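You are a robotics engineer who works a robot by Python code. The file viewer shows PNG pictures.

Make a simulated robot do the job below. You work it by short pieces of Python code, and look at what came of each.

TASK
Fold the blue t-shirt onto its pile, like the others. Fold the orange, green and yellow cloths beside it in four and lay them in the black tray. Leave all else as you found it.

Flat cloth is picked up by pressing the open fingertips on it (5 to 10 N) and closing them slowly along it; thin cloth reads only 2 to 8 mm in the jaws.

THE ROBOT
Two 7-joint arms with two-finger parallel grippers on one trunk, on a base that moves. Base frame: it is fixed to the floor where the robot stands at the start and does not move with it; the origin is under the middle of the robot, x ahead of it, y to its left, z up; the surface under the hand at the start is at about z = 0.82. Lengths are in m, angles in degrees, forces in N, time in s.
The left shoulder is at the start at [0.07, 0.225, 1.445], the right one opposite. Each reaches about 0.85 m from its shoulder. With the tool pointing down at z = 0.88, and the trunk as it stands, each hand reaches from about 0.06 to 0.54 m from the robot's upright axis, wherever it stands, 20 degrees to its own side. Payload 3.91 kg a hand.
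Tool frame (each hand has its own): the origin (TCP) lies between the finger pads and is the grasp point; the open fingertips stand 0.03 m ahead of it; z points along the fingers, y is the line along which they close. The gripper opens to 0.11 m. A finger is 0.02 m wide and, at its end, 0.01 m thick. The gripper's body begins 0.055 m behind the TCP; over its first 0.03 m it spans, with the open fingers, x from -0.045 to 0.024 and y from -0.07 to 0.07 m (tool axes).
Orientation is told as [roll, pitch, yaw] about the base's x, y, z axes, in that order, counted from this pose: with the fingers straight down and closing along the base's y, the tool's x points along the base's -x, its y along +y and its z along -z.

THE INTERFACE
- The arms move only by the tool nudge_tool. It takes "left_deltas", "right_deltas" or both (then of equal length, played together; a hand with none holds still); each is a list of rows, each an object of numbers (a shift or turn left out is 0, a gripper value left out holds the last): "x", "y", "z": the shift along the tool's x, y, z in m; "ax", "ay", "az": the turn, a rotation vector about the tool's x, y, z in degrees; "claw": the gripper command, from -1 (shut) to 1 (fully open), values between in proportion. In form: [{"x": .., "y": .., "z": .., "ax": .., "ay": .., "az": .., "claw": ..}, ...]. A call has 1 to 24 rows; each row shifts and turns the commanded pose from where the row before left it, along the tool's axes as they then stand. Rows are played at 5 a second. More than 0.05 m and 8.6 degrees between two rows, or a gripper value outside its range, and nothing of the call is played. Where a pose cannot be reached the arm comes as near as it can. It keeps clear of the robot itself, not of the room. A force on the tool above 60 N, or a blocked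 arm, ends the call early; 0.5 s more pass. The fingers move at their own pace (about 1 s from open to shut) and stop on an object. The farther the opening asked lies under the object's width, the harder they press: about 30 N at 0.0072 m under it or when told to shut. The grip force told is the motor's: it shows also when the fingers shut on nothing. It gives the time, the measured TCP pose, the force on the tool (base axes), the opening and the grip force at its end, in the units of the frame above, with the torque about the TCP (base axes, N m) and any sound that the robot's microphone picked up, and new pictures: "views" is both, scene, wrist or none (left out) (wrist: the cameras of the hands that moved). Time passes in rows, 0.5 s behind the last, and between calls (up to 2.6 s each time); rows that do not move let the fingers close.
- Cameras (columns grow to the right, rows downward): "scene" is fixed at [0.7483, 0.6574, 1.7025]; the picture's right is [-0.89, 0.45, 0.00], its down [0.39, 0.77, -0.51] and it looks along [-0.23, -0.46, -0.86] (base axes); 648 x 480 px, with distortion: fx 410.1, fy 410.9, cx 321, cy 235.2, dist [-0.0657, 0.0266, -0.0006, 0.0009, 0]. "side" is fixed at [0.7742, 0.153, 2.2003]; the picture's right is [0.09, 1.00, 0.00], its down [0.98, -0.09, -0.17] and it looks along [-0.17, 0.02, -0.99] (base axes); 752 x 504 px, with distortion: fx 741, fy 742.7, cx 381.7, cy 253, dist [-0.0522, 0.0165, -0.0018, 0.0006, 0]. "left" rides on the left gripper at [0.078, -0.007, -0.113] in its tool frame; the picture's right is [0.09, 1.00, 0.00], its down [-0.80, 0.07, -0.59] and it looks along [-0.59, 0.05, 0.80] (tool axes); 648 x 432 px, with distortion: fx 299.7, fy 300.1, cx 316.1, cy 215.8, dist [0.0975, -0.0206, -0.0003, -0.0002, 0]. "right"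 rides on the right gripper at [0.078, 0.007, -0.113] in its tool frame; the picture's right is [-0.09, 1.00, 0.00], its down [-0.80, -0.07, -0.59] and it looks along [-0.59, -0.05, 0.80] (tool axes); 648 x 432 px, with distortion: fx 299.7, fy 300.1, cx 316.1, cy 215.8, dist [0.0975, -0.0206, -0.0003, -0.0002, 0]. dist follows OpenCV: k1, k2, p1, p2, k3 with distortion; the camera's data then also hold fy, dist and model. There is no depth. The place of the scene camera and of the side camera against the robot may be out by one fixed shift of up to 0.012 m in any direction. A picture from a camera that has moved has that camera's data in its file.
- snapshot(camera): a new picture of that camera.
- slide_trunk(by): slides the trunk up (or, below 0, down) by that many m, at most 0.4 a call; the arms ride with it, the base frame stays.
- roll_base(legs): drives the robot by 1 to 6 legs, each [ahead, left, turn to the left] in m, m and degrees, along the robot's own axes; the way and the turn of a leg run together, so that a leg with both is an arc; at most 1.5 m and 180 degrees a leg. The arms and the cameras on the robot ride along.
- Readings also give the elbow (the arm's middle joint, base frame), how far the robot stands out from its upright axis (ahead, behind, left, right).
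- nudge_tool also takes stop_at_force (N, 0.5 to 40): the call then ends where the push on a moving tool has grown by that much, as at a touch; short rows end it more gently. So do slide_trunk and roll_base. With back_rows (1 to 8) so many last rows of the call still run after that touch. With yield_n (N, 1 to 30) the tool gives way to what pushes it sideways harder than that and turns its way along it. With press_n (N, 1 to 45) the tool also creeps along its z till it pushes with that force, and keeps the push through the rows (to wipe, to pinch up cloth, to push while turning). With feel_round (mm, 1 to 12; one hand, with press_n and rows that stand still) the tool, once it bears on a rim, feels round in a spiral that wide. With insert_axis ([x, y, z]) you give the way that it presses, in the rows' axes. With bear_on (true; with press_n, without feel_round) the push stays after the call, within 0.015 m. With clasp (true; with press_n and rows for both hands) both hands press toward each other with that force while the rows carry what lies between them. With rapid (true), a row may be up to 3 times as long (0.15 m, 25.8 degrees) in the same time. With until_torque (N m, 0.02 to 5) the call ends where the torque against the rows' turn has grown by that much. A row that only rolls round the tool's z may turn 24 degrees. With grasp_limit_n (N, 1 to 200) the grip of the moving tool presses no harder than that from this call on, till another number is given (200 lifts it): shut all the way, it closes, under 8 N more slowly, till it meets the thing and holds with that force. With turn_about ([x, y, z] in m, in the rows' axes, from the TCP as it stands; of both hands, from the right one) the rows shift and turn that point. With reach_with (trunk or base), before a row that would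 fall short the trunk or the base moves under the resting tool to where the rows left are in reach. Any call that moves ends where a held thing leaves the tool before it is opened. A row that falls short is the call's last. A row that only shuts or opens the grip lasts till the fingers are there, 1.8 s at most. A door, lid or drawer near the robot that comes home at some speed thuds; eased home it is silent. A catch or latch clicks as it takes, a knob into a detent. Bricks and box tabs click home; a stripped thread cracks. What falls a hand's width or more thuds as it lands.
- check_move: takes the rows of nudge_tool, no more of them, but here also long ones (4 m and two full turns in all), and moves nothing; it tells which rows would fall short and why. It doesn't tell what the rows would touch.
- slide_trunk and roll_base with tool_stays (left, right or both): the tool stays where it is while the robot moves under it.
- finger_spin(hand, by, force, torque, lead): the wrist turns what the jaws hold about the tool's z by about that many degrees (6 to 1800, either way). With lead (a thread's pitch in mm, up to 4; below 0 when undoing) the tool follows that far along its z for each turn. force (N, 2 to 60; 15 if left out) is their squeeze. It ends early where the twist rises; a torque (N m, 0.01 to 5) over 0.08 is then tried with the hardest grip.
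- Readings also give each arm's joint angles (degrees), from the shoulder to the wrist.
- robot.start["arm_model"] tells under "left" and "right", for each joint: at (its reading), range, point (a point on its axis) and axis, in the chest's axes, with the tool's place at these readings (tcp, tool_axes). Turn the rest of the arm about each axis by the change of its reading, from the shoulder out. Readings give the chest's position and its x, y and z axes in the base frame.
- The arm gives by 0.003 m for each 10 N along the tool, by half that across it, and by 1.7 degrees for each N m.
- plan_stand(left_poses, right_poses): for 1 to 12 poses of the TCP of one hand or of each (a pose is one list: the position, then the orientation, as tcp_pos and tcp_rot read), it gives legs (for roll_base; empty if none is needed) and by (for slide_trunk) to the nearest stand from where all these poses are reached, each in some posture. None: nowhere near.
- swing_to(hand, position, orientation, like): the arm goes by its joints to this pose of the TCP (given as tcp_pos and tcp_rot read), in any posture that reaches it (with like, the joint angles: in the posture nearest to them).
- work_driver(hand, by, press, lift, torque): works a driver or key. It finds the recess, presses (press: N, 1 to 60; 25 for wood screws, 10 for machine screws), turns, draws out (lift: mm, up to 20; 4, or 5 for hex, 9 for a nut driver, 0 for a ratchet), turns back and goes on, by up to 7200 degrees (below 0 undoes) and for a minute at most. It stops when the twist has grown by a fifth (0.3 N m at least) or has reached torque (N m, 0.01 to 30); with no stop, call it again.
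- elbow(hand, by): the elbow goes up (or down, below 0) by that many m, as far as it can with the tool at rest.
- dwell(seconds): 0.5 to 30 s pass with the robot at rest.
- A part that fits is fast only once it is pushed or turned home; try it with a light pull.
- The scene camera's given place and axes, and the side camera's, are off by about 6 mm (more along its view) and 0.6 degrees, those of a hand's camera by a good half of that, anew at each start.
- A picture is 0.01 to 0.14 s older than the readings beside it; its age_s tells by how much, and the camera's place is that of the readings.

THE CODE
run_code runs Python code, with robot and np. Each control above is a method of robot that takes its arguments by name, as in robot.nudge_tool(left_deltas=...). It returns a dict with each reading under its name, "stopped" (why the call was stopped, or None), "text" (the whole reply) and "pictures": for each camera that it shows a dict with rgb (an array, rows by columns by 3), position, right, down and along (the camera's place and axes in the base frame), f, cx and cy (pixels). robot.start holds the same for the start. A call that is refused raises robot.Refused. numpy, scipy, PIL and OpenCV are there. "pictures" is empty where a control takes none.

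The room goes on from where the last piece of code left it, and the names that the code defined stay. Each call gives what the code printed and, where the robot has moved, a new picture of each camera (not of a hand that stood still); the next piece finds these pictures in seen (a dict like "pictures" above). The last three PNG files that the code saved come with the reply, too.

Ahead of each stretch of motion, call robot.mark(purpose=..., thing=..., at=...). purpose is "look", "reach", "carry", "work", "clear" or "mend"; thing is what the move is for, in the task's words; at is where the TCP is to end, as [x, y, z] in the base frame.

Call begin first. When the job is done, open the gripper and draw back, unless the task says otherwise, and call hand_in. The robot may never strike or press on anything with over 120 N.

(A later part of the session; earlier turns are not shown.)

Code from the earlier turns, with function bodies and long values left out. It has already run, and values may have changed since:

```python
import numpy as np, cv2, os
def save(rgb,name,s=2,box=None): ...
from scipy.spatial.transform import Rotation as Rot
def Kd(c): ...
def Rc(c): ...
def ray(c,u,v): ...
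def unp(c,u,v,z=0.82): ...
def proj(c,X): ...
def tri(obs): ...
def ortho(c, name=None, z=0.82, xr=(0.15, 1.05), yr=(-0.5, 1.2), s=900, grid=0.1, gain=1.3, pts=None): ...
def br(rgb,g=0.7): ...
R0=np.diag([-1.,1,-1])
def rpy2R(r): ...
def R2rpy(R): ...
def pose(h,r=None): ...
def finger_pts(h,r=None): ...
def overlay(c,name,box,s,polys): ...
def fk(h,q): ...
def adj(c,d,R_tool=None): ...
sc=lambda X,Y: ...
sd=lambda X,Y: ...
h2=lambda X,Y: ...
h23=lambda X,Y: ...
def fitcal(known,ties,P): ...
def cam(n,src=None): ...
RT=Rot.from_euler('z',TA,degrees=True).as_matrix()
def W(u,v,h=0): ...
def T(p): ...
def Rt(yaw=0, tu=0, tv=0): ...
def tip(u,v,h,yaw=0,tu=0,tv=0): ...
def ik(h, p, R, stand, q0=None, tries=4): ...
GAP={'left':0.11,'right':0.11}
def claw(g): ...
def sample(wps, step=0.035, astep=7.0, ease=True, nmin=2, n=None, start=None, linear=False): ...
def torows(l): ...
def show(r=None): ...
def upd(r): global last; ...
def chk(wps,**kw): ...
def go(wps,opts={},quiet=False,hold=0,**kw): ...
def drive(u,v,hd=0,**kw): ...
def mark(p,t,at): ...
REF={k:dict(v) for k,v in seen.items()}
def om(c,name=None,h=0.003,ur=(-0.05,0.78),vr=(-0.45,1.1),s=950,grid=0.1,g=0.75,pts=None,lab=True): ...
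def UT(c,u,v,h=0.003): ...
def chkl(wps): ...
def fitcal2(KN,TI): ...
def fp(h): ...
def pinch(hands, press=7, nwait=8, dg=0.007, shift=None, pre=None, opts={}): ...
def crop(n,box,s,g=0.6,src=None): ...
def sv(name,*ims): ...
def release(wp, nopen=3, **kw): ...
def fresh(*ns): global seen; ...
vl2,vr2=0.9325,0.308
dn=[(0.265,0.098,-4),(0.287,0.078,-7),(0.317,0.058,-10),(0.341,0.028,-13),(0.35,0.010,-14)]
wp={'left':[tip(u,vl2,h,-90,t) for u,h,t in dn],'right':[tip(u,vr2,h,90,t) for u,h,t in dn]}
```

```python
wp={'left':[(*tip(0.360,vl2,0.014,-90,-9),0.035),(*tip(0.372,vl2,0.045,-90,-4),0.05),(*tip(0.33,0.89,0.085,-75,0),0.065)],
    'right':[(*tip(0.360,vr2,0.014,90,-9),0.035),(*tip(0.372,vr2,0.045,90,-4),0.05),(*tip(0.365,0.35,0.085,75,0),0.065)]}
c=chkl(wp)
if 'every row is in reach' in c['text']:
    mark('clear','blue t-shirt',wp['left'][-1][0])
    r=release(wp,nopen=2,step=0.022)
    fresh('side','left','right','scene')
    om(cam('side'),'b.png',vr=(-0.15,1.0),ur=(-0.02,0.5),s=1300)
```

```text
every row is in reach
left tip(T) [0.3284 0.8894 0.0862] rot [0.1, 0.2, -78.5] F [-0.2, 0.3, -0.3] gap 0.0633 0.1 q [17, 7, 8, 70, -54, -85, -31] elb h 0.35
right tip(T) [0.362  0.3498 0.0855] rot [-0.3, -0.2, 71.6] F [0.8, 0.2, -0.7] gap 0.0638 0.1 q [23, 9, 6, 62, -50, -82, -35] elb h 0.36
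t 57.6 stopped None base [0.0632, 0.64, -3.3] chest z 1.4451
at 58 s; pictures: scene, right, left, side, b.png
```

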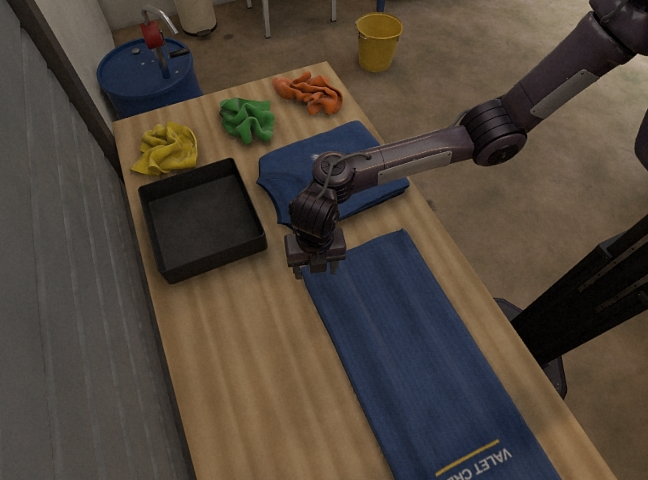

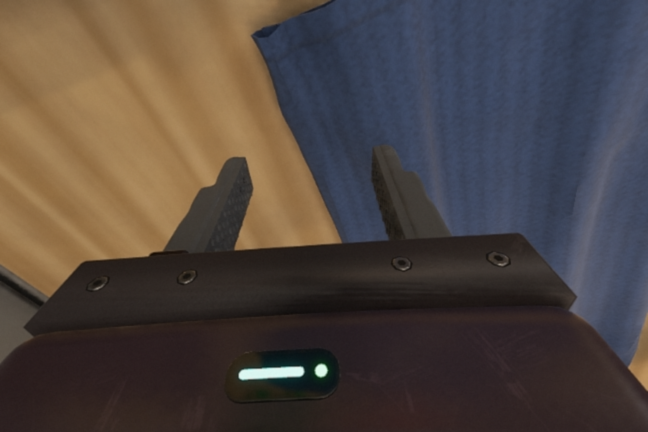

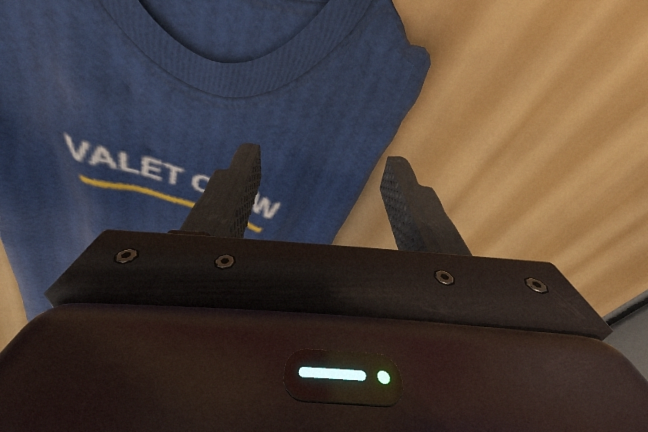

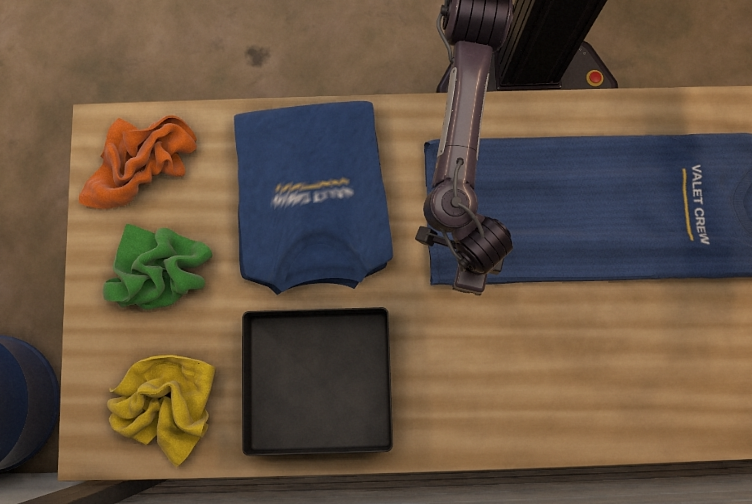

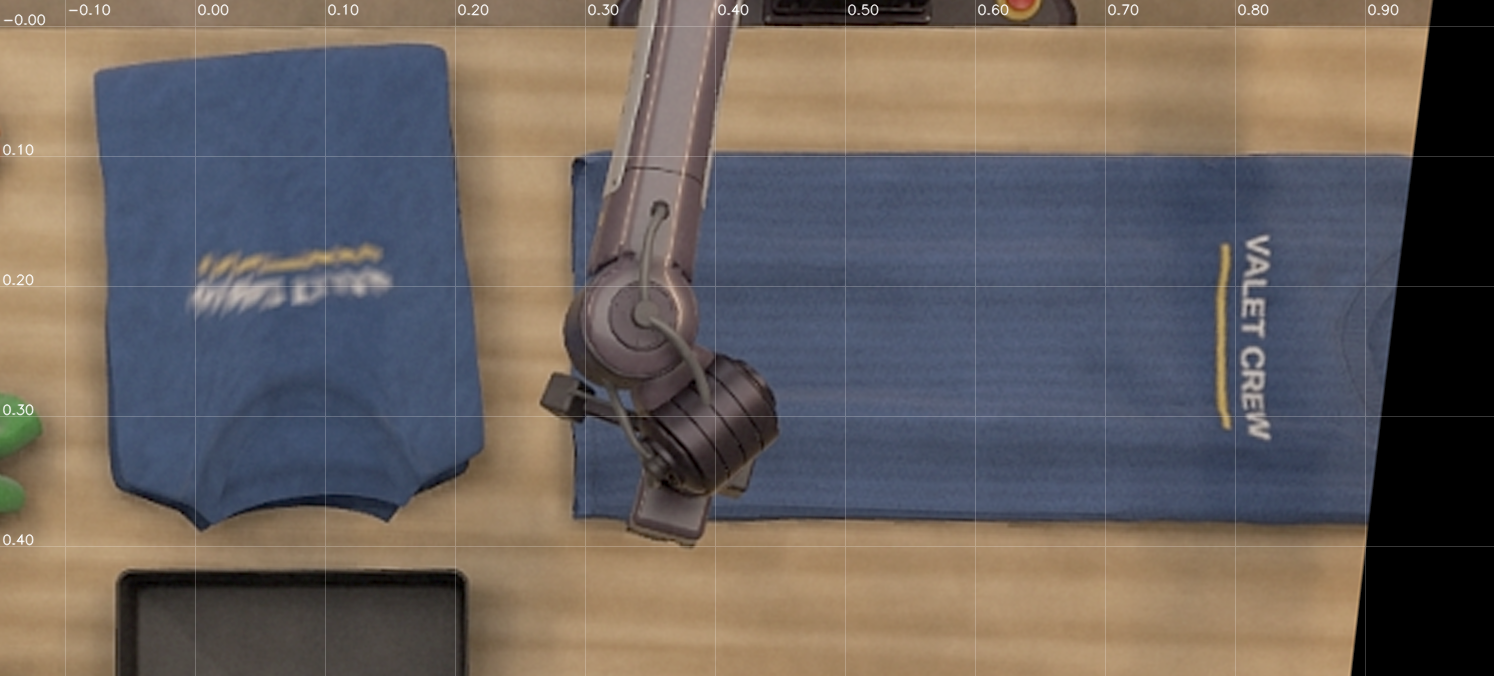

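```python
def pair(cu,cv,h,th,tu=0,half=0.113,g=None):
    # crest through (cu,cv); th=0: along u with the left hand near; th=-90: along v, left hand on the left
    t=np.radians(th);d=np.array([-np.cos(t),-np.sin(t)])*half
    # lean about the crest's own axis, fingers pointing to the collar side
    n=np.array([-np.sin(t),np.cos(t)])
    return {'left':(*tip(cu+d[0],cv+d[1],h,th,tu*n[0],tu*n[1]),g),'right':(*tip(cu-d[0],cv-d[1],h,th,tu*n[0],tu*n[1]),g)}
def seq(*ps): return {h:[p[h] for p in ps] for h in ps[0]}
def cat(*ws): return {h:sum([list(w[h]) for w in ws],[]) for h in ws[0]}
app={'left':[(*tip(0.2,0.72,0.075,-30),0.066),(*tip(0.135,0.63,0.04,-3),0.066),(*tip(0.127,0.62,0.022,0),0.066)],
     'right':[(*tip(0.36,0.5,0.075,30),0.066),(*tip(0.355,0.61,0.04,3),0.066),(*tip(0.353,0.62,0.022,0),0.066)]}
c=chk(app)
lift=seq(pair(0.24,0.62,0.1,0),pair(0.24,0.62,0.25,0),pair(0.24,0.62,0.36,0),pair(0.28,0.62,0.375,-45,10),pair(0.33,0.62,0.39,-86,25))
c=chkl(cat(app,lift))
lay=seq(pair(0.385,0.62,0.385,-86,25),pair(0.25,0.62,0.23,-86,25),pair(0.12,0.62,0.1,-86,30),pair(0.06,0.62,0.04,-86,40),pair(0.02,0.62,0.07,-86,40))
c=chkl(cat(app,lift,lay))
```

```text
rows 13 every row is in reach
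left hand would fall short: row 5, 6, 7, 8 (row 5: joint 6 at its end (1 is at the shoulder); short by 0.01 m and 0.0 degrees; another posture of the arm reaches the last pose; with reach_with the robot looks for a place from which the rows are in reach)
right hand would fall short: row 7, 8 (row 7: joint 5, 7 at its end (1 is at the shoulder); short by 0.044 m and 24.0 degrees; another posture of the arm reaches the last pose; with reach_with the robot looks for a place from which the rows are in reach)
left hand would fall short: row 5, 6, 7, 8, 9, 10, 11, 12 (row 5: joint 6 at its end (1 is at the shoulder); short by 0.01 m and 0.0 degrees; another posture of the arm reaches the last pose; with reach_with the robot looks for a place from which the rows are in reach)
right hand would fall short: row 7, 8, 9, 10, 11, 12, 13 (row 7: joint 5, 7 at its end (1 is at the shoulder); short by 0.044 m and 24.0 degrees; another posture of the arm reaches the last pose; with reach_with the robot looks for a place from which the rows are in reach)
at 58 s; pictures: scene, side
```

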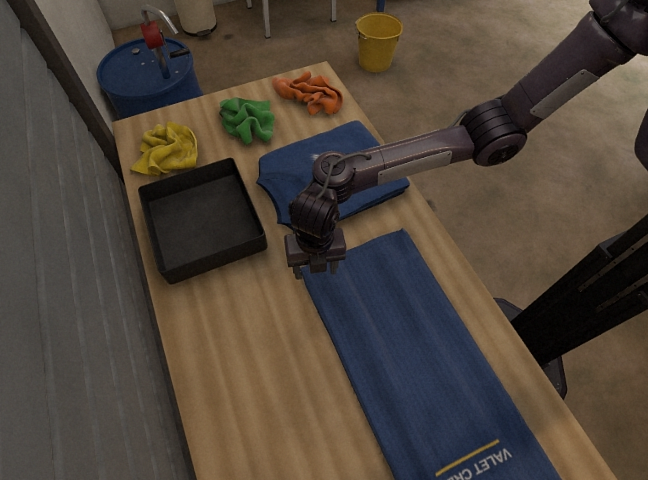

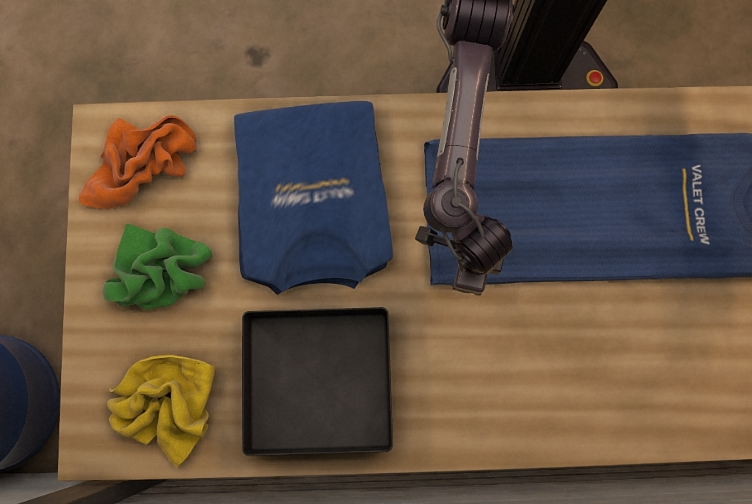

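```python
def Rcrest(th,a,b,flip):
    # crest frame: e = from left hand to right hand, n = collar side. a: fingers lean along e, b: lean to n
    Rz=Rot.from_euler('z',th,degrees=True).as_matrix()
    return RT@Rz@Rot.from_euler('x',b,degrees=True).as_matrix()@Rot.from_euler('y',-a,degrees=True).as_matrix()@Rot.from_euler('z',flip,degrees=True).as_matrix()@R0
def hp(h,cu,cv,hh,th,a,b,flip=0,half=0.113,g=None):
    t=np.radians(th);d=np.array([-np.cos(t),-np.sin(t)])*half*(1 if h=='left' else -1)
    R=Rcrest(th,a,b,flip);return (W(cu+d[0],cv+d[1],hh)-R[:,2]*0.03,R,g)
def short(c): 
    t=c['text'];return 'OK' if 'every row' in t else t[:140]
path=[(0.24,0.08,0),(0.24,0.02,0),(0.24,0.12,0),(0.24,0.25,0),(0.25,0.36,0),(0.28,0.375,-30),(0.31,0.38,-60),(0.34,0.39,-86),(0.385,0.385,-86),(0.25,0.23,-86),(0.12,0.1,-86),(0.06,0.04,-86)]
def test(h,a,bs,flip,pre=[]):
    w=pre+[hp(h,cu,0.62,hh,th,a,b,flip) for (cu,hh,th),b in zip(path,bs)]
    p,R=pose(h);return short(robot.check_move(**{h+'_deltas':torows([(p,R,GAP[h])]+[(x[0],x[1],GAP[h]) for x in w])}))
for a in(0,20,35):
    for nm,bs in dict(neg=[0,0,-10,-25,-40,-20,15,40,40,35,35,40],zero=[0,0,0,0,0,10,25,40,40,35,35,40]).items():
        print('L',a,nm,test('left',a,bs,0))
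for a in(0,15):
  for flip in(0,180):
    for nm,bs in dict(pos=[0,0,10,25,40,40,40,40,40,35,35,40],big=[0,0,15,40,60,60,55,50,45,40,40,40]).items():
        print('R',a,flip,nm,test('right',a,bs,flip))
```

```text
L 0 neg OK
L 0 zero left hand would fall short: row 4, 5, 6, 7, 8, 9, 10, 11 (row 4: joint 6 at its end (1 is at the shoulder); short by 0.01 m and 0.0 degrees;
L 20 neg left hand would fall short: row 5 (row 5: joint 4, 5 at its end (1 is at the shoulder); short by 0.017 m and 2.0 degrees; another posture of
L 20 zero left hand would fall short: row 5, 6, 7, 8, 9, 10, 11 (row 5: joint 6 at its end (1 is at the shoulder); short by 0.046 m and 0.0 degrees; a
L 35 neg left hand would fall short: row 5, 6, 7, 8 (row 5: the arm would meet the robot's body; short by 0.107 m and 15.0 degrees; another posture o
L 35 zero left hand would fall short: row 5, 6, 7, 8, 9, 10, 11, 12 (row 5: the arm would meet the robot's body; short by 0.113 m and 0.0 degrees; ano
R 0 0 pos right hand would fall short: row 7, 8, 9, 10 (row 7: joint 5, 7 at its end (1 is at the shoulder); short by 0.017 m and 12.0 degrees; anothe
R 0 0 big OK
R 0 180 pos OK
R 0 180 big OK
R 15 0 pos right hand would fall short: row 7, 8, 9, 10, 12 (row 7: joint 5, 7 at its end (1 is at the shoulder); short by 0.021 m and 18.0 degrees; an
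R 15 0 big right hand would fall short: row 12 (row 12: joint 3, 7 at its end (1 is at the shoulder); short by 0.073 m and 0.0 degrees; another posture
R 15 180 pos right hand would fall short: row 12 (row 12: joint 3, 5 at its end (1 is at the shoulder); short by 0.077 m and 4.0 degrees; another posture
R 15 180 big OK
at 58 s; pictures: scene, side
```

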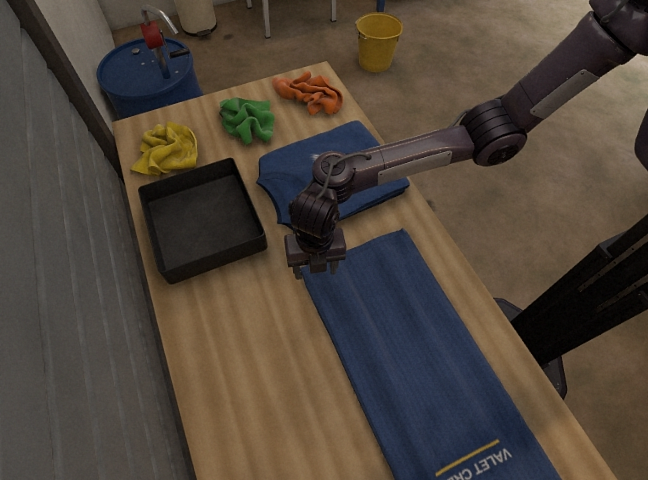

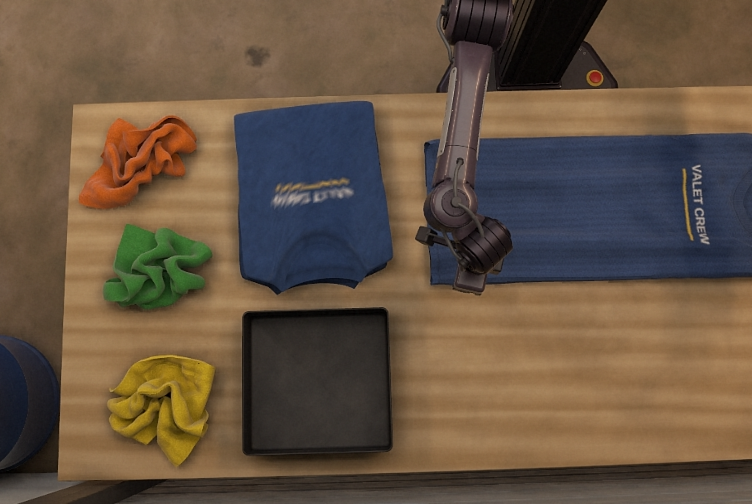

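```python
def both(path,bl,bR,cv=0.62,g=None):
    return {'left':[hp('left',cu,cv,hh,th,0,b,0,g=g) for (cu,hh,th),b in zip(path,bl)],'right':[hp('right',cu,cv,hh,th,0,b,180,g=g) for (cu,hh,th),b in zip(path,bR)]}
app={'left':[(*tip(0.2,0.72,0.075,-30),0.066),(*tip(0.135,0.63,0.04,-3),0.066),(*tip(0.127,0.62,0.022,0),0.066)],
     'right':[(*tip(0.36,0.5,0.075,140),0.066),(*tip(0.355,0.61,0.04,176),0.066),(*tip(0.353,0.62,0.022,180),0.066)]}
c=chk(app)
for bl,bR in[([0,0,-10,-25,-40,-20,15,40,40,35,35,40],[0,0,10,25,40,40,40,40,40,35,35,40]),([0,0,-5,-15,-28,-12,15,35,35,35,35,40],[0,0,0,10,20,25,30,35,35,35,35,40]),([0,0,-8,-20,-32,-15,15,35,35,30,30,40],[0,0,5,15,28,30,32,35,35,30,30,40])]:
    w=both(path[2:],bl[2:],bR[2:]);c=chkl(cat(app,w))
```

```text
rows 17 every row is in reach
every row is in reach
left hand would fall short: row 6, 7, 8, 9, 10, 11, 12 (row 6: the arm would meet the robot's body; short by 0.107 m and 13.0 degrees; another posture of the arm reaches the last pose; with reach_with the robot looks for a place from which the rows are in reach)
every row is in reach
at 58 s; pictures: scene, side
```

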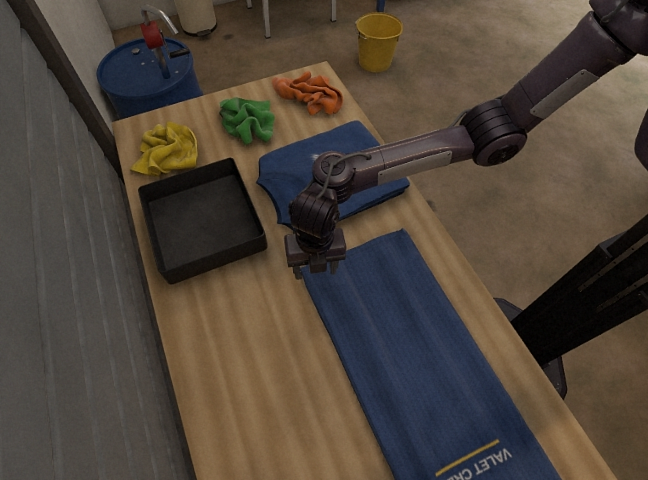

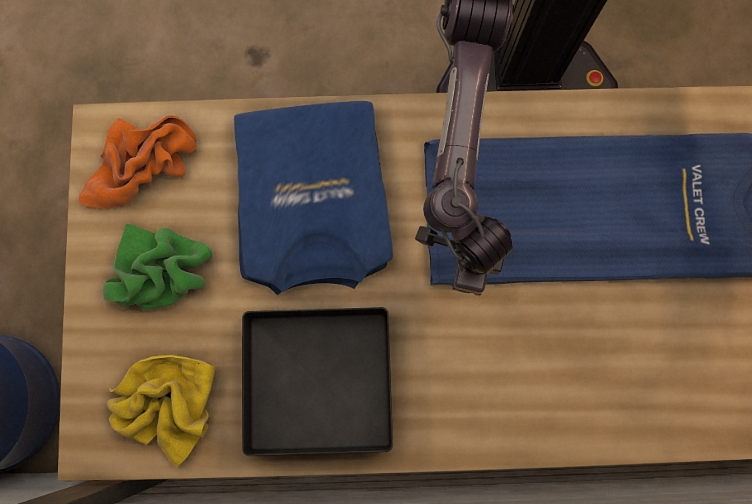

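```python
mark('reach','blue t-shirt',app['left'][-1][0])
r=go(app)
if not r['stopped']:
    r=pinch(['left','right'],press=8,nwait=7,pre={'left':[0,0,-0.012],'right':[0,0,-0.012]})
    fresh('left','right','side')
    sv('a.png',crop('right',(200,40,420,250),3.4),crop('left',(210,40,430,250),3.4))
```

```text
rows 17
left tip(T) [0.1262 0.6204 0.0218] rot [0.0, 0.1, -3.9] F [1.2, 1.1, 0.3] gap 0.0664 0.0 q [-5, 6, -44, 88, -2, -80, 46] elb h 0.33
right tip(T) [0.3549 0.6213 0.0233] rot [-0.1, -0.2, 176.1] F [1.1, 0.6, -0.5] gap 0.0669 0.0 q [46, -9, -44, 20, -44, -53, -104] elb h 0.43
t 62.2 stopped None base [0.0632, 0.64, -3.3] chest z 1.4451
["left joints allow a turn about the tool's z of: [360.0, -110.0]", "right joints allow a turn about the tool's z of: [100.0, -70.0]"]
left tip(T) [0.1266 0.6193 0.0039] rot [-0.3, -0.5, -3.6] F [0.1, 1.0, 7.8] gap 0.0087 12.7 q [-4, 5, -45, 84, -1, -76, 46] elb h 0.33
right tip(T) [0.3563 0.6226 0.004 ] rot [-0.3, -0.1, 176.2] F [-0.6, -0.4, 8.3] gap 0.0078 26.7 q [49, -15, -37, 6, -29, -50, -121] elb h 0.45
t 73.0 stopped None base [0.0632, 0.64, -3.3] chest z 1.4452
["left joints allow a turn about the tool's z of: [350.0, -90.0]", "right joints allow a turn about the tool's z of: [40.0, -50.0]"]
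at 73 s; pictures: scene, right, left, side, a.png
```

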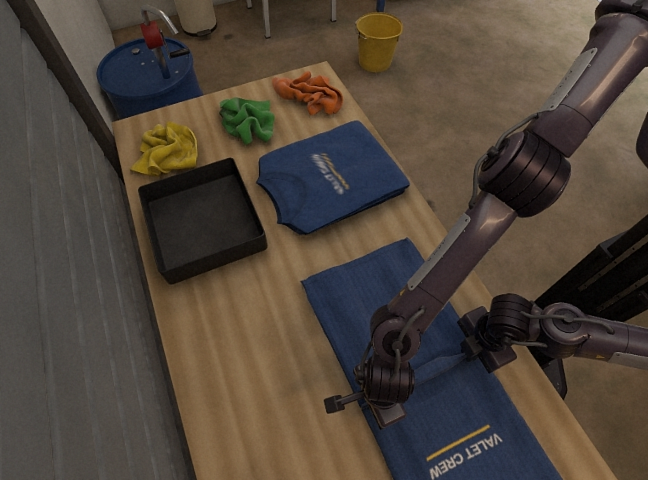

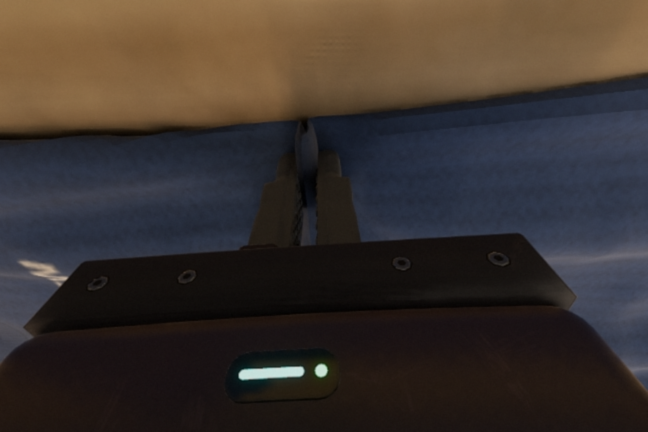

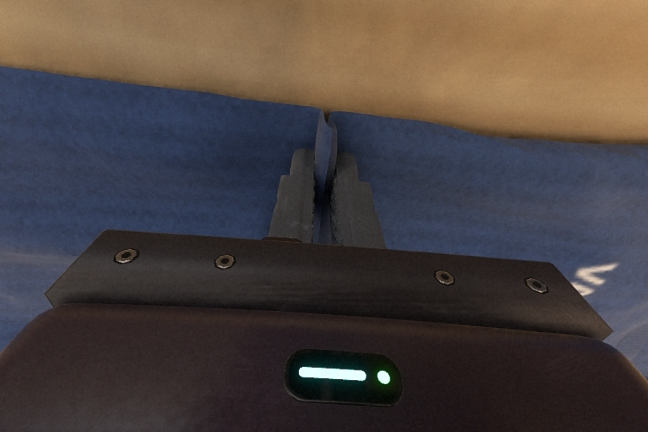

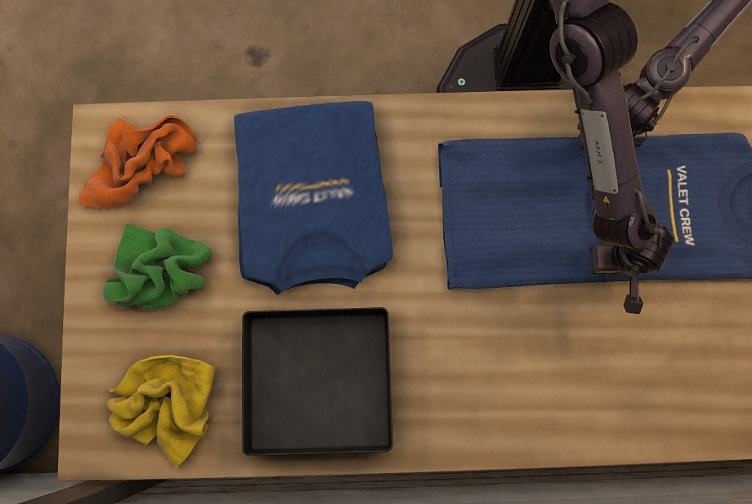

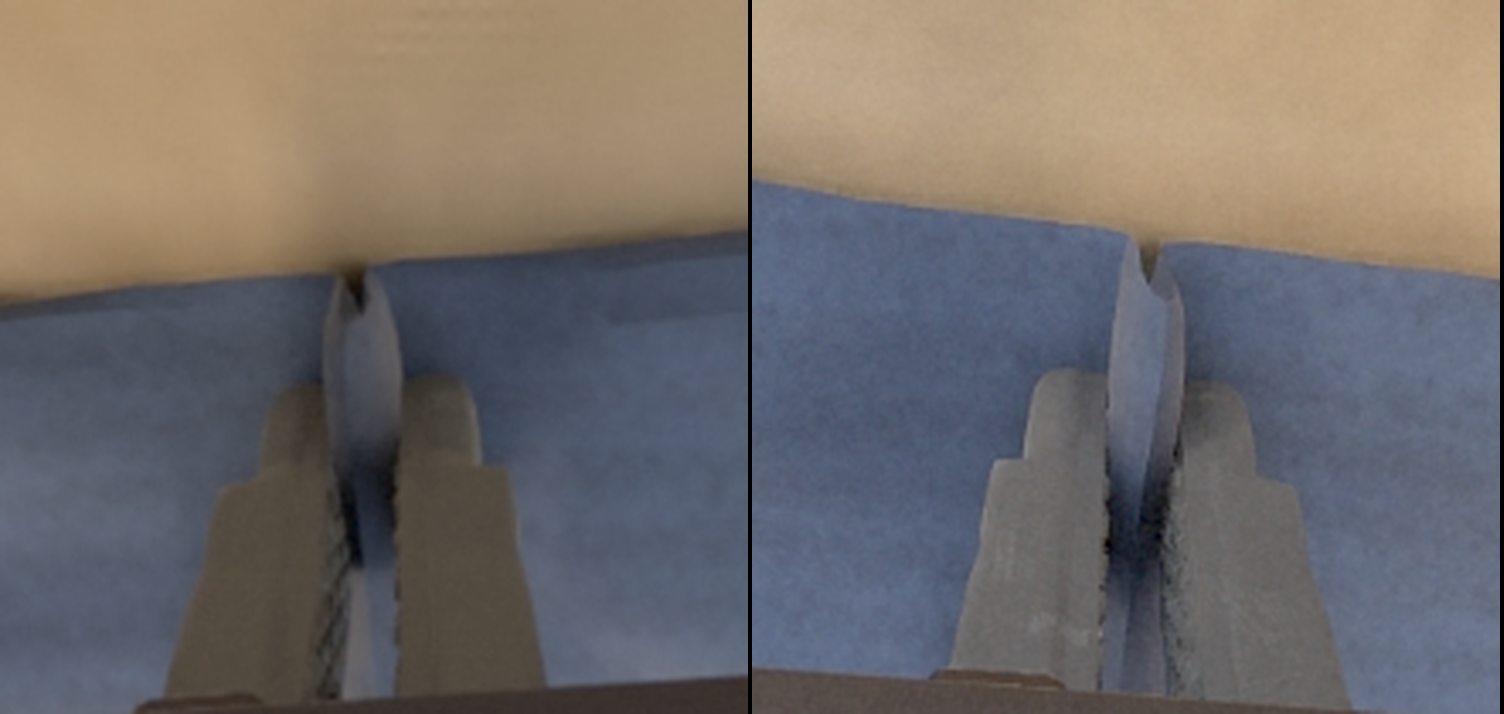

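```python
HALF=0.1155
def both(path,cv=0.621,g=None):
    # path rows: cu,h,th,lean left,lean right[,cv]
    return {'left':[hp('left',x[0],x[5] if len(x)>5 else cv,x[1],x[2],0,x[3],0,HALF,g) for x in path],'right':[hp('right',x[0],x[5] if len(x)>5 else cv,x[1],x[2],0,x[4],180,HALF,g) for x in path]}
w1=both([(0.2415,0.04,0,0,0),(0.2415,0.12,0,-9,6),(0.2415,0.25,0,-23,18),(0.25,0.36,0,-37,30)])
w2=both([(0.28,0.375,-30,-18,33),(0.31,0.38,-60,15,35),(0.34,0.39,-86,37,37)])
c=chkl(cat(w1,w2));c1=chk(w1,step=0.02)
if 'every row' in c['text'] and 'every row' in c1['text']:
    mark('work','blue t-shirt',w1['left'][-1][0])
    r=go(w1,step=0.02)
```

```text
every row is in reach
rows 20 every row is in reach
rows 20
left tip(T) [0.1364 0.6199 0.3558] rot [-37.0, 0.4, -4.0] F [-0.6, 1.0, -2.3] gap 0.0084 11.4 q [58, 48, -63, 135, -69, -6, 166] elb h 0.52
right tip(T) [0.3631 0.6204 0.357 ] rot [-30.0, -0.2, 176.1] F [0.3, -0.1, -1.9] gap 0.0076 26.1 q [79, 30, -74, 82, -75, 7, -38] elb h 0.58
t 80.3 stopped None base [0.0632, 0.64, -3.3] chest z 1.445
["left joints allow a turn about the tool's z of: [340.0, -10.0]", "right joints allow a turn about the tool's z of: [210.0, -170.0]"]
at 81 s; pictures: scene, right, left, side
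```

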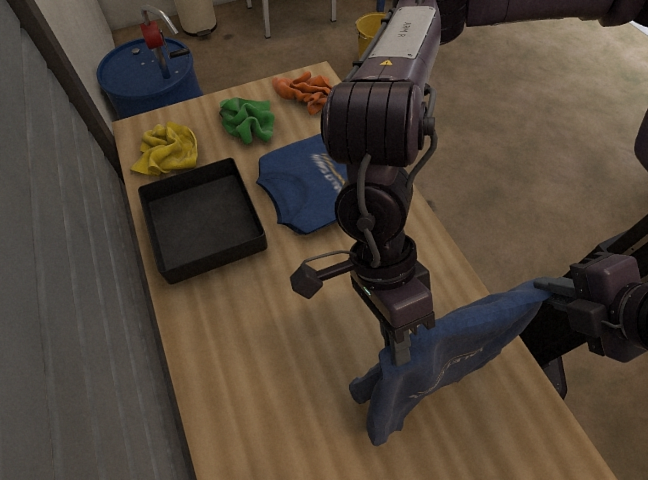

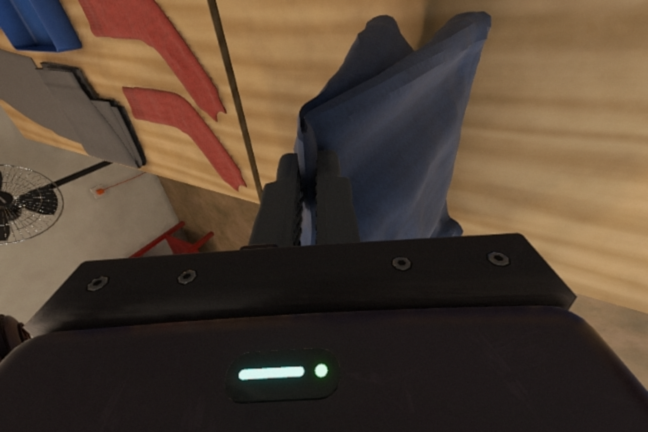

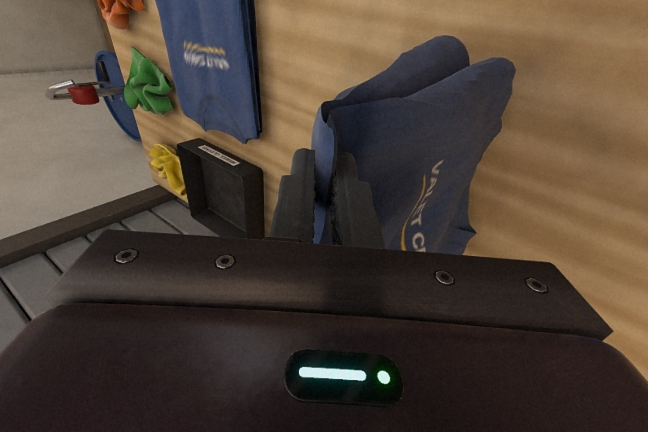

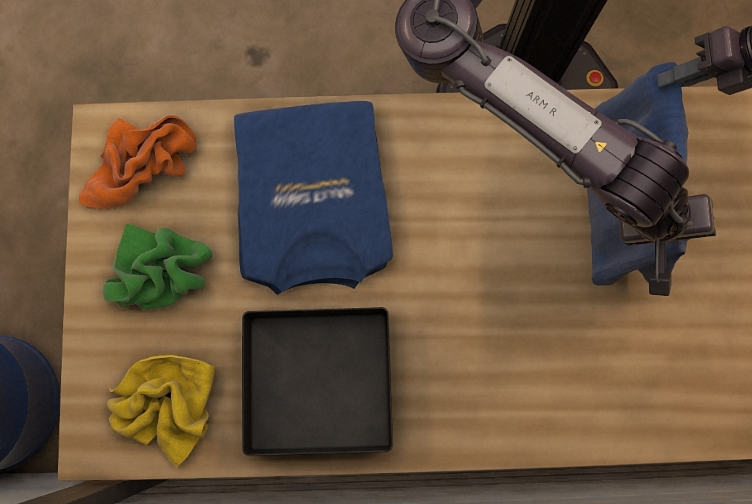

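```python
sv('a.png',crop('left',(280,10,540,260),3),crop('right',(260,0,520,250),3))
sv('b.png',crop('scene',(330,260,570,460),4),crop('side',(570,50,720,310),3.2))
sv('c.png',crop('left',(130,0,290,240),4))
```

```text
at 81 s; pictures: a.png, b.png, c.png
```

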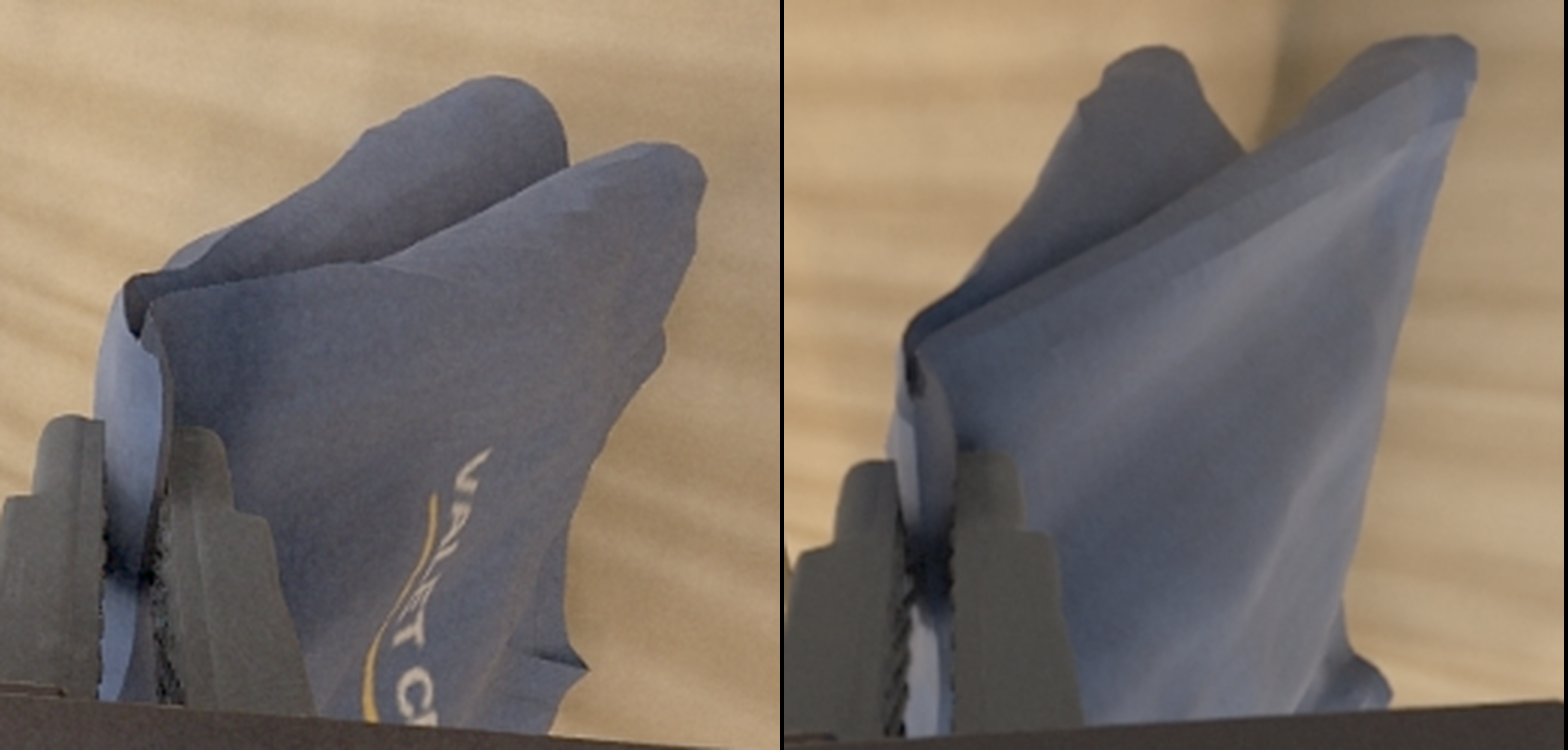

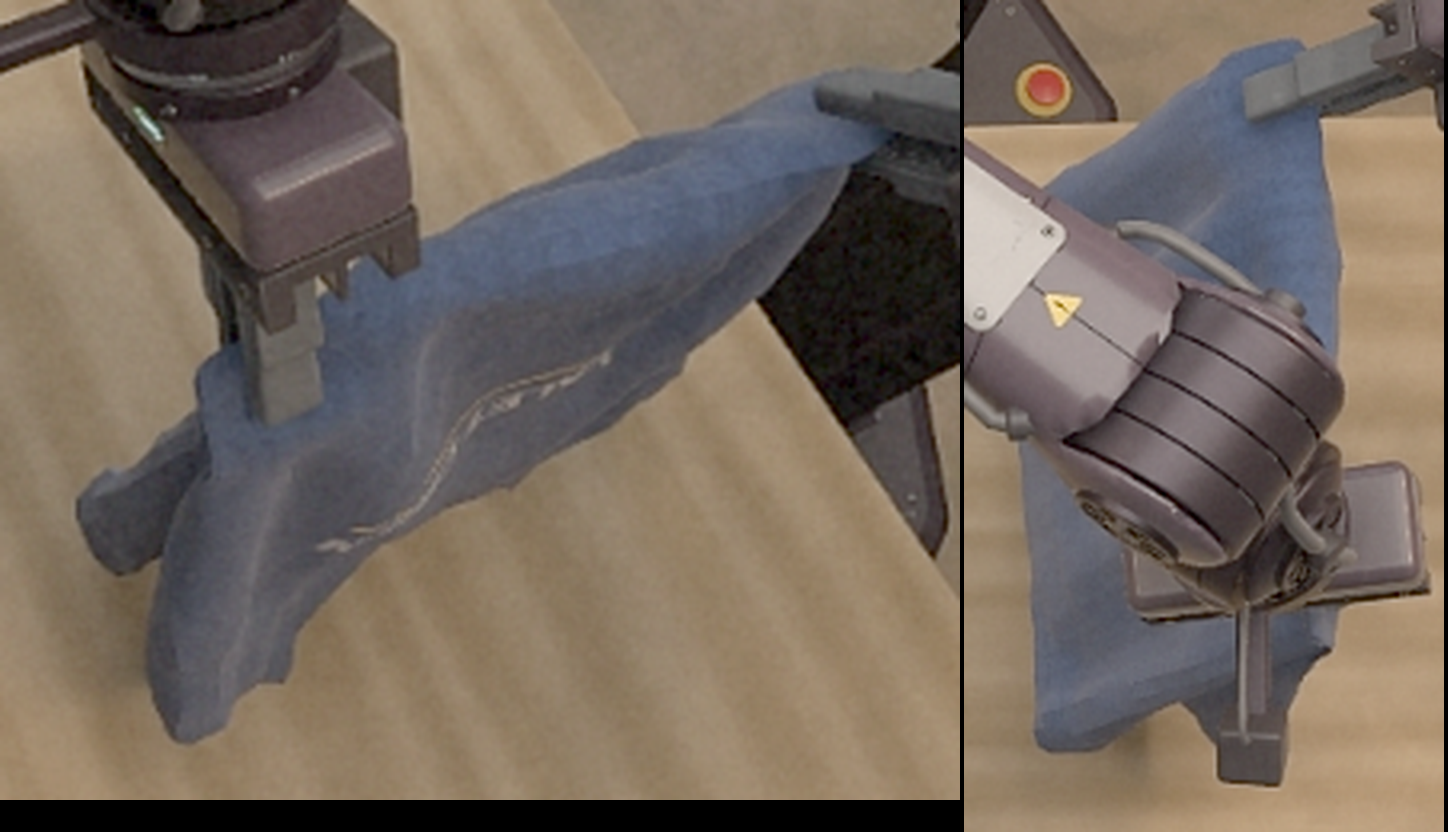

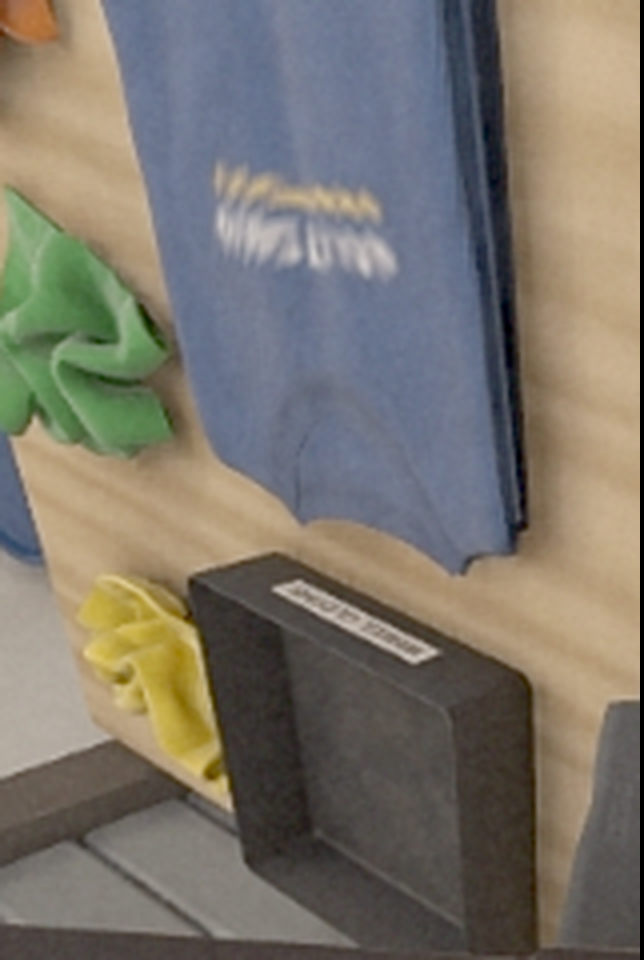

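```python
sS=cam('side',REF);sC=cam('scene',REF);cl=cam('left')
for n,ob in dict(barR=[(sS,275,187),(cl,184,43.5),(sC,322,154)],barL=[(sS,349,181),(cl,224.5,52.5),(sC,348,188)],tipL=[(sS,361,282),(cl,245,142.8)],tipR=[(sS,278,294),(cl,205,130.5),(sC,256.5,181)],trayNL=[(sS,387.5,308),(cl,242,175.5),(sC,266,236)],trayNR=[(sS,243,312),(cl,177,144),(sC,233,158)],foldL=[(sS,372,101),(sC,409,185)],foldR=[(sS,234,114),(sC,359,120.5)]).items():
    X,e=tri(ob);print(n,T(X).round(3),np.round(e,4))
w2=both([(0.28,0.375,-30,-18,33),(0.30,0.385,-60,15,35),(0.32,0.395,-86,37,37)])
c1=chk(w2,step=0.02,astep=5.5)
if 'every row' in c1['text']:
    mark('carry','blue t-shirt',W(0.33,0.19,0.42))
    r=go(w2,step=0.02,astep=5.5)
```

```text
barR [0.19  0.004 0.022] [0.0024 0.0012 0.0029]
barL [0.182 0.144 0.029] [0.0012 0.0021 0.003 ]
tipL [0.37  0.161 0.005] [0.0007 0.0007]
tipR [0.386 0.006 0.005] [0.0019 0.0011 0.0024]
trayNL [0.423 0.207 0.058] [0.0028 0.0037 0.001 ]
trayNR [ 0.425 -0.048  0.059] [0.0007 0.0026 0.0022]
foldL [0.026 0.192 0.024] [0.0024 0.0024]
foldR [ 0.041 -0.074  0.022] [0.0003 0.0003]
rows 23 every row is in reach
rows 23
left tip(T) [0.3119 0.7377 0.3954] rot [37.1, 0.0, -89.3] F [0.2, -0.7, -3.3] gap 0.0078 9.4 q [128, 25, -125, 127, -64, -20, 101] elb h 0.79
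right tip(T) [0.3282 0.505  0.3955] rot [-37.1, 0.4, 90.6] F [0.9, 1.3, -1.9] gap 0.0073 25.1 q [93, 44, -89, 125, -82, -33, 74] elb h 0.64
t 86.8 stopped None base [0.0632, 0.64, -3.3] chest z 1.4473
["left joints allow a turn about the tool's z of: [280.0, -70.0]", "right joints allow a turn about the tool's z of: [100.0, -250.0]"]
at 87 s; pictures: scene, right, left, side
```

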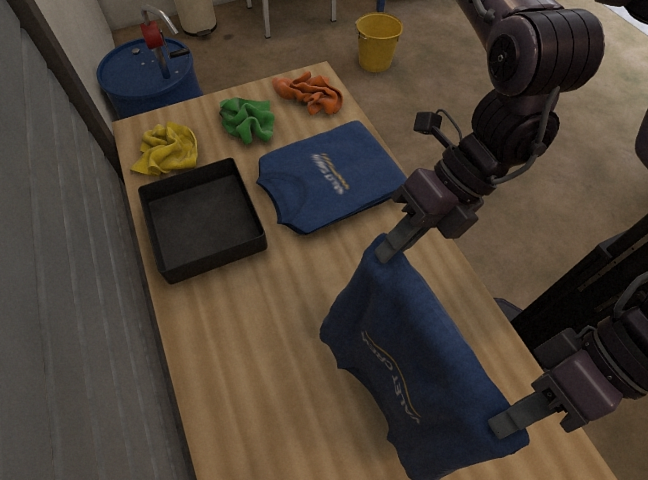

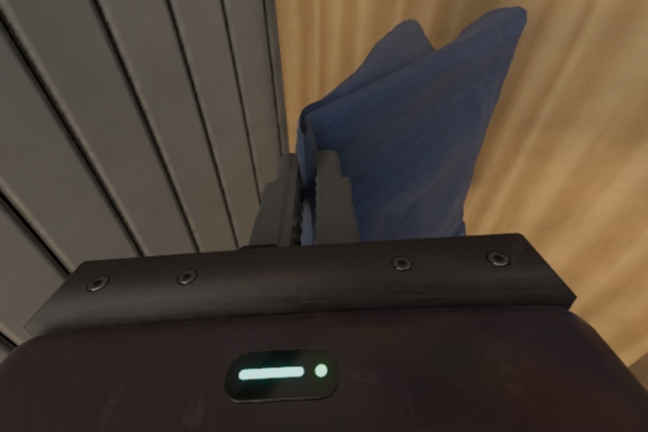

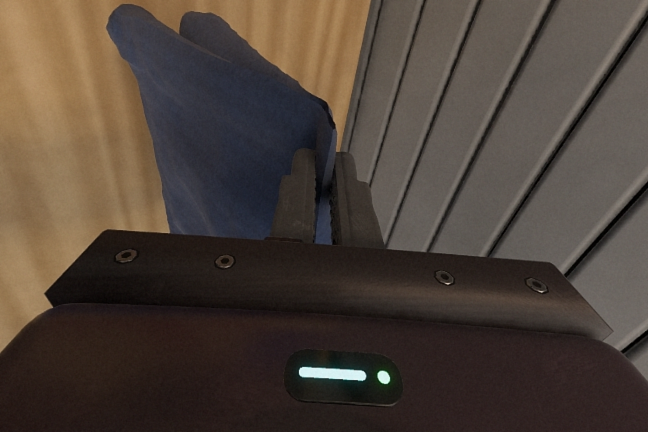

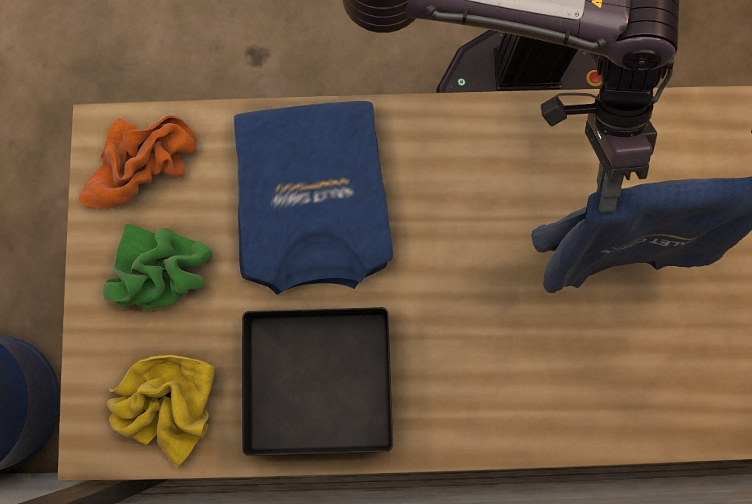

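```python
s1=cam('side');c1_=cam('scene');cl=cam('left');cr=cam('right')
for n,ob in dict(tipR=[(s1,578,288),(c1_,336.5,367)],tipL=[(s1,657,268.5),(c1_,389,441)],shR=[(s1,549,292),(c1_,321,335),(cr,412,20)],hemR=[(s1,534,240),(cr,520,9)]).items():
    X,e=tri(ob);print(n,T(X).round(3),np.round(e,4))
print(UT(cl,120,8,0.09),UT(cl,192,14,0.09))
sv('a.png',crop('side',(510,150,752,320),4))
lay=both([(0.38,0.39,-86,37,37),(0.32,0.32,-86,35,35),(0.25,0.23,-86,33,33),(0.12,0.1,-86,33,33),(0.065,0.045,-86,42,42),(0.03,0.075,-86,42,42)])
c=chkl(lay)
lay=both([(0.40,0.39,-86,37,37),(0.34,0.32,-86,35,35),(0.27,0.23,-86,33,33),(0.14,0.1,-86,33,33),(0.085,0.045,-86,42,42),(0.05,0.075,-86,42,42)])
c=chkl(lay)
```

```text
tipR [0.403 0.546 0.079] [0.0005 0.0005]
tipL [0.369 0.7   0.057] [0.0007 0.0007]
shR [0.409 0.484 0.101] [0.0059 0.002  0.0058]
hemR [0.311 0.474 0.063] [0.0032 0.0032]
[0.29224723 0.76813116 0.09      ] [0.36078603 0.77289788 0.09      ]
every row is in reach
every row is in reach
at 87 s; pictures: scene, side, a.png
```

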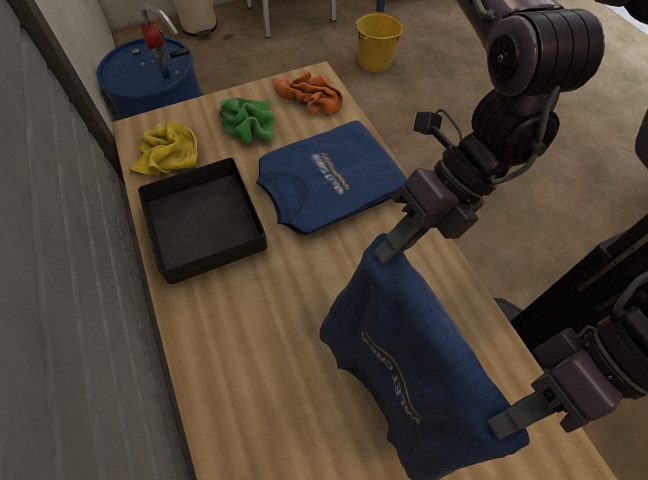

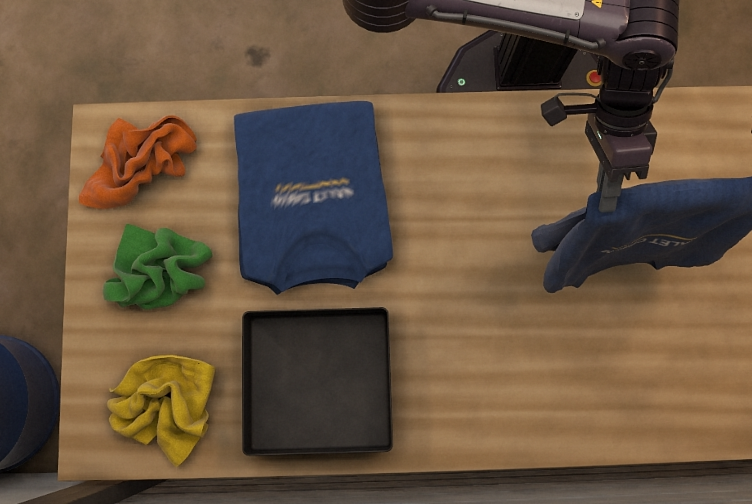

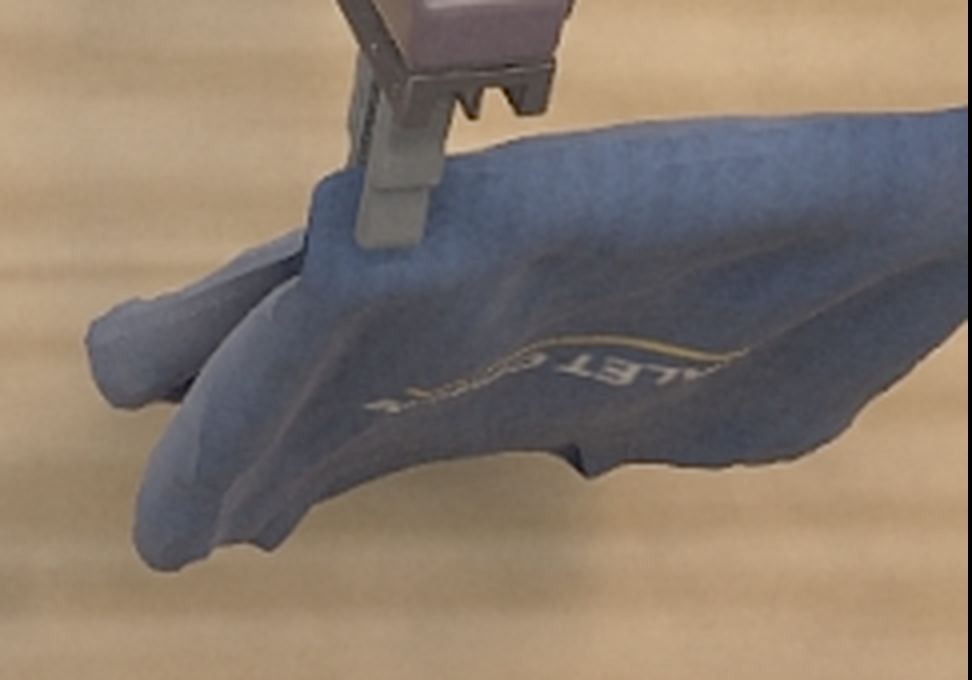

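```python
mark('carry','blue t-shirt',W(0.29,0.19,0.42))
r=drive(-0.2,0.078,0)
fresh('side','scene')
sv('a.png',crop('side',(180,60,460,340),2.8),crop('scene',(180,40,460,320),2.8))
```

```text
base T [-0.198  0.075  0.   ]
left tip(T) [0.2946 0.189  0.3956] rot [37.0, 0.1, -89.7] F [-1.0, -0.2, -1.9] gap 0.0078 9.5 q [128, 25, -125, 127, -63, -20, 100] elb h 0.79
right tip(T) [ 0.3113 -0.0435  0.3957] rot [-37.1, 0.5, 90.6] F [0.0, 0.8, -2.2] gap 0.0073 25.3 q [93, 44, -89, 125, -82, -33, 74] elb h 0.64
t 91.0 stopped None base [0.0111, 0.0879, -3.3] chest z 1.4473
at 92 s; pictures: scene, right, left, side, a.png
```

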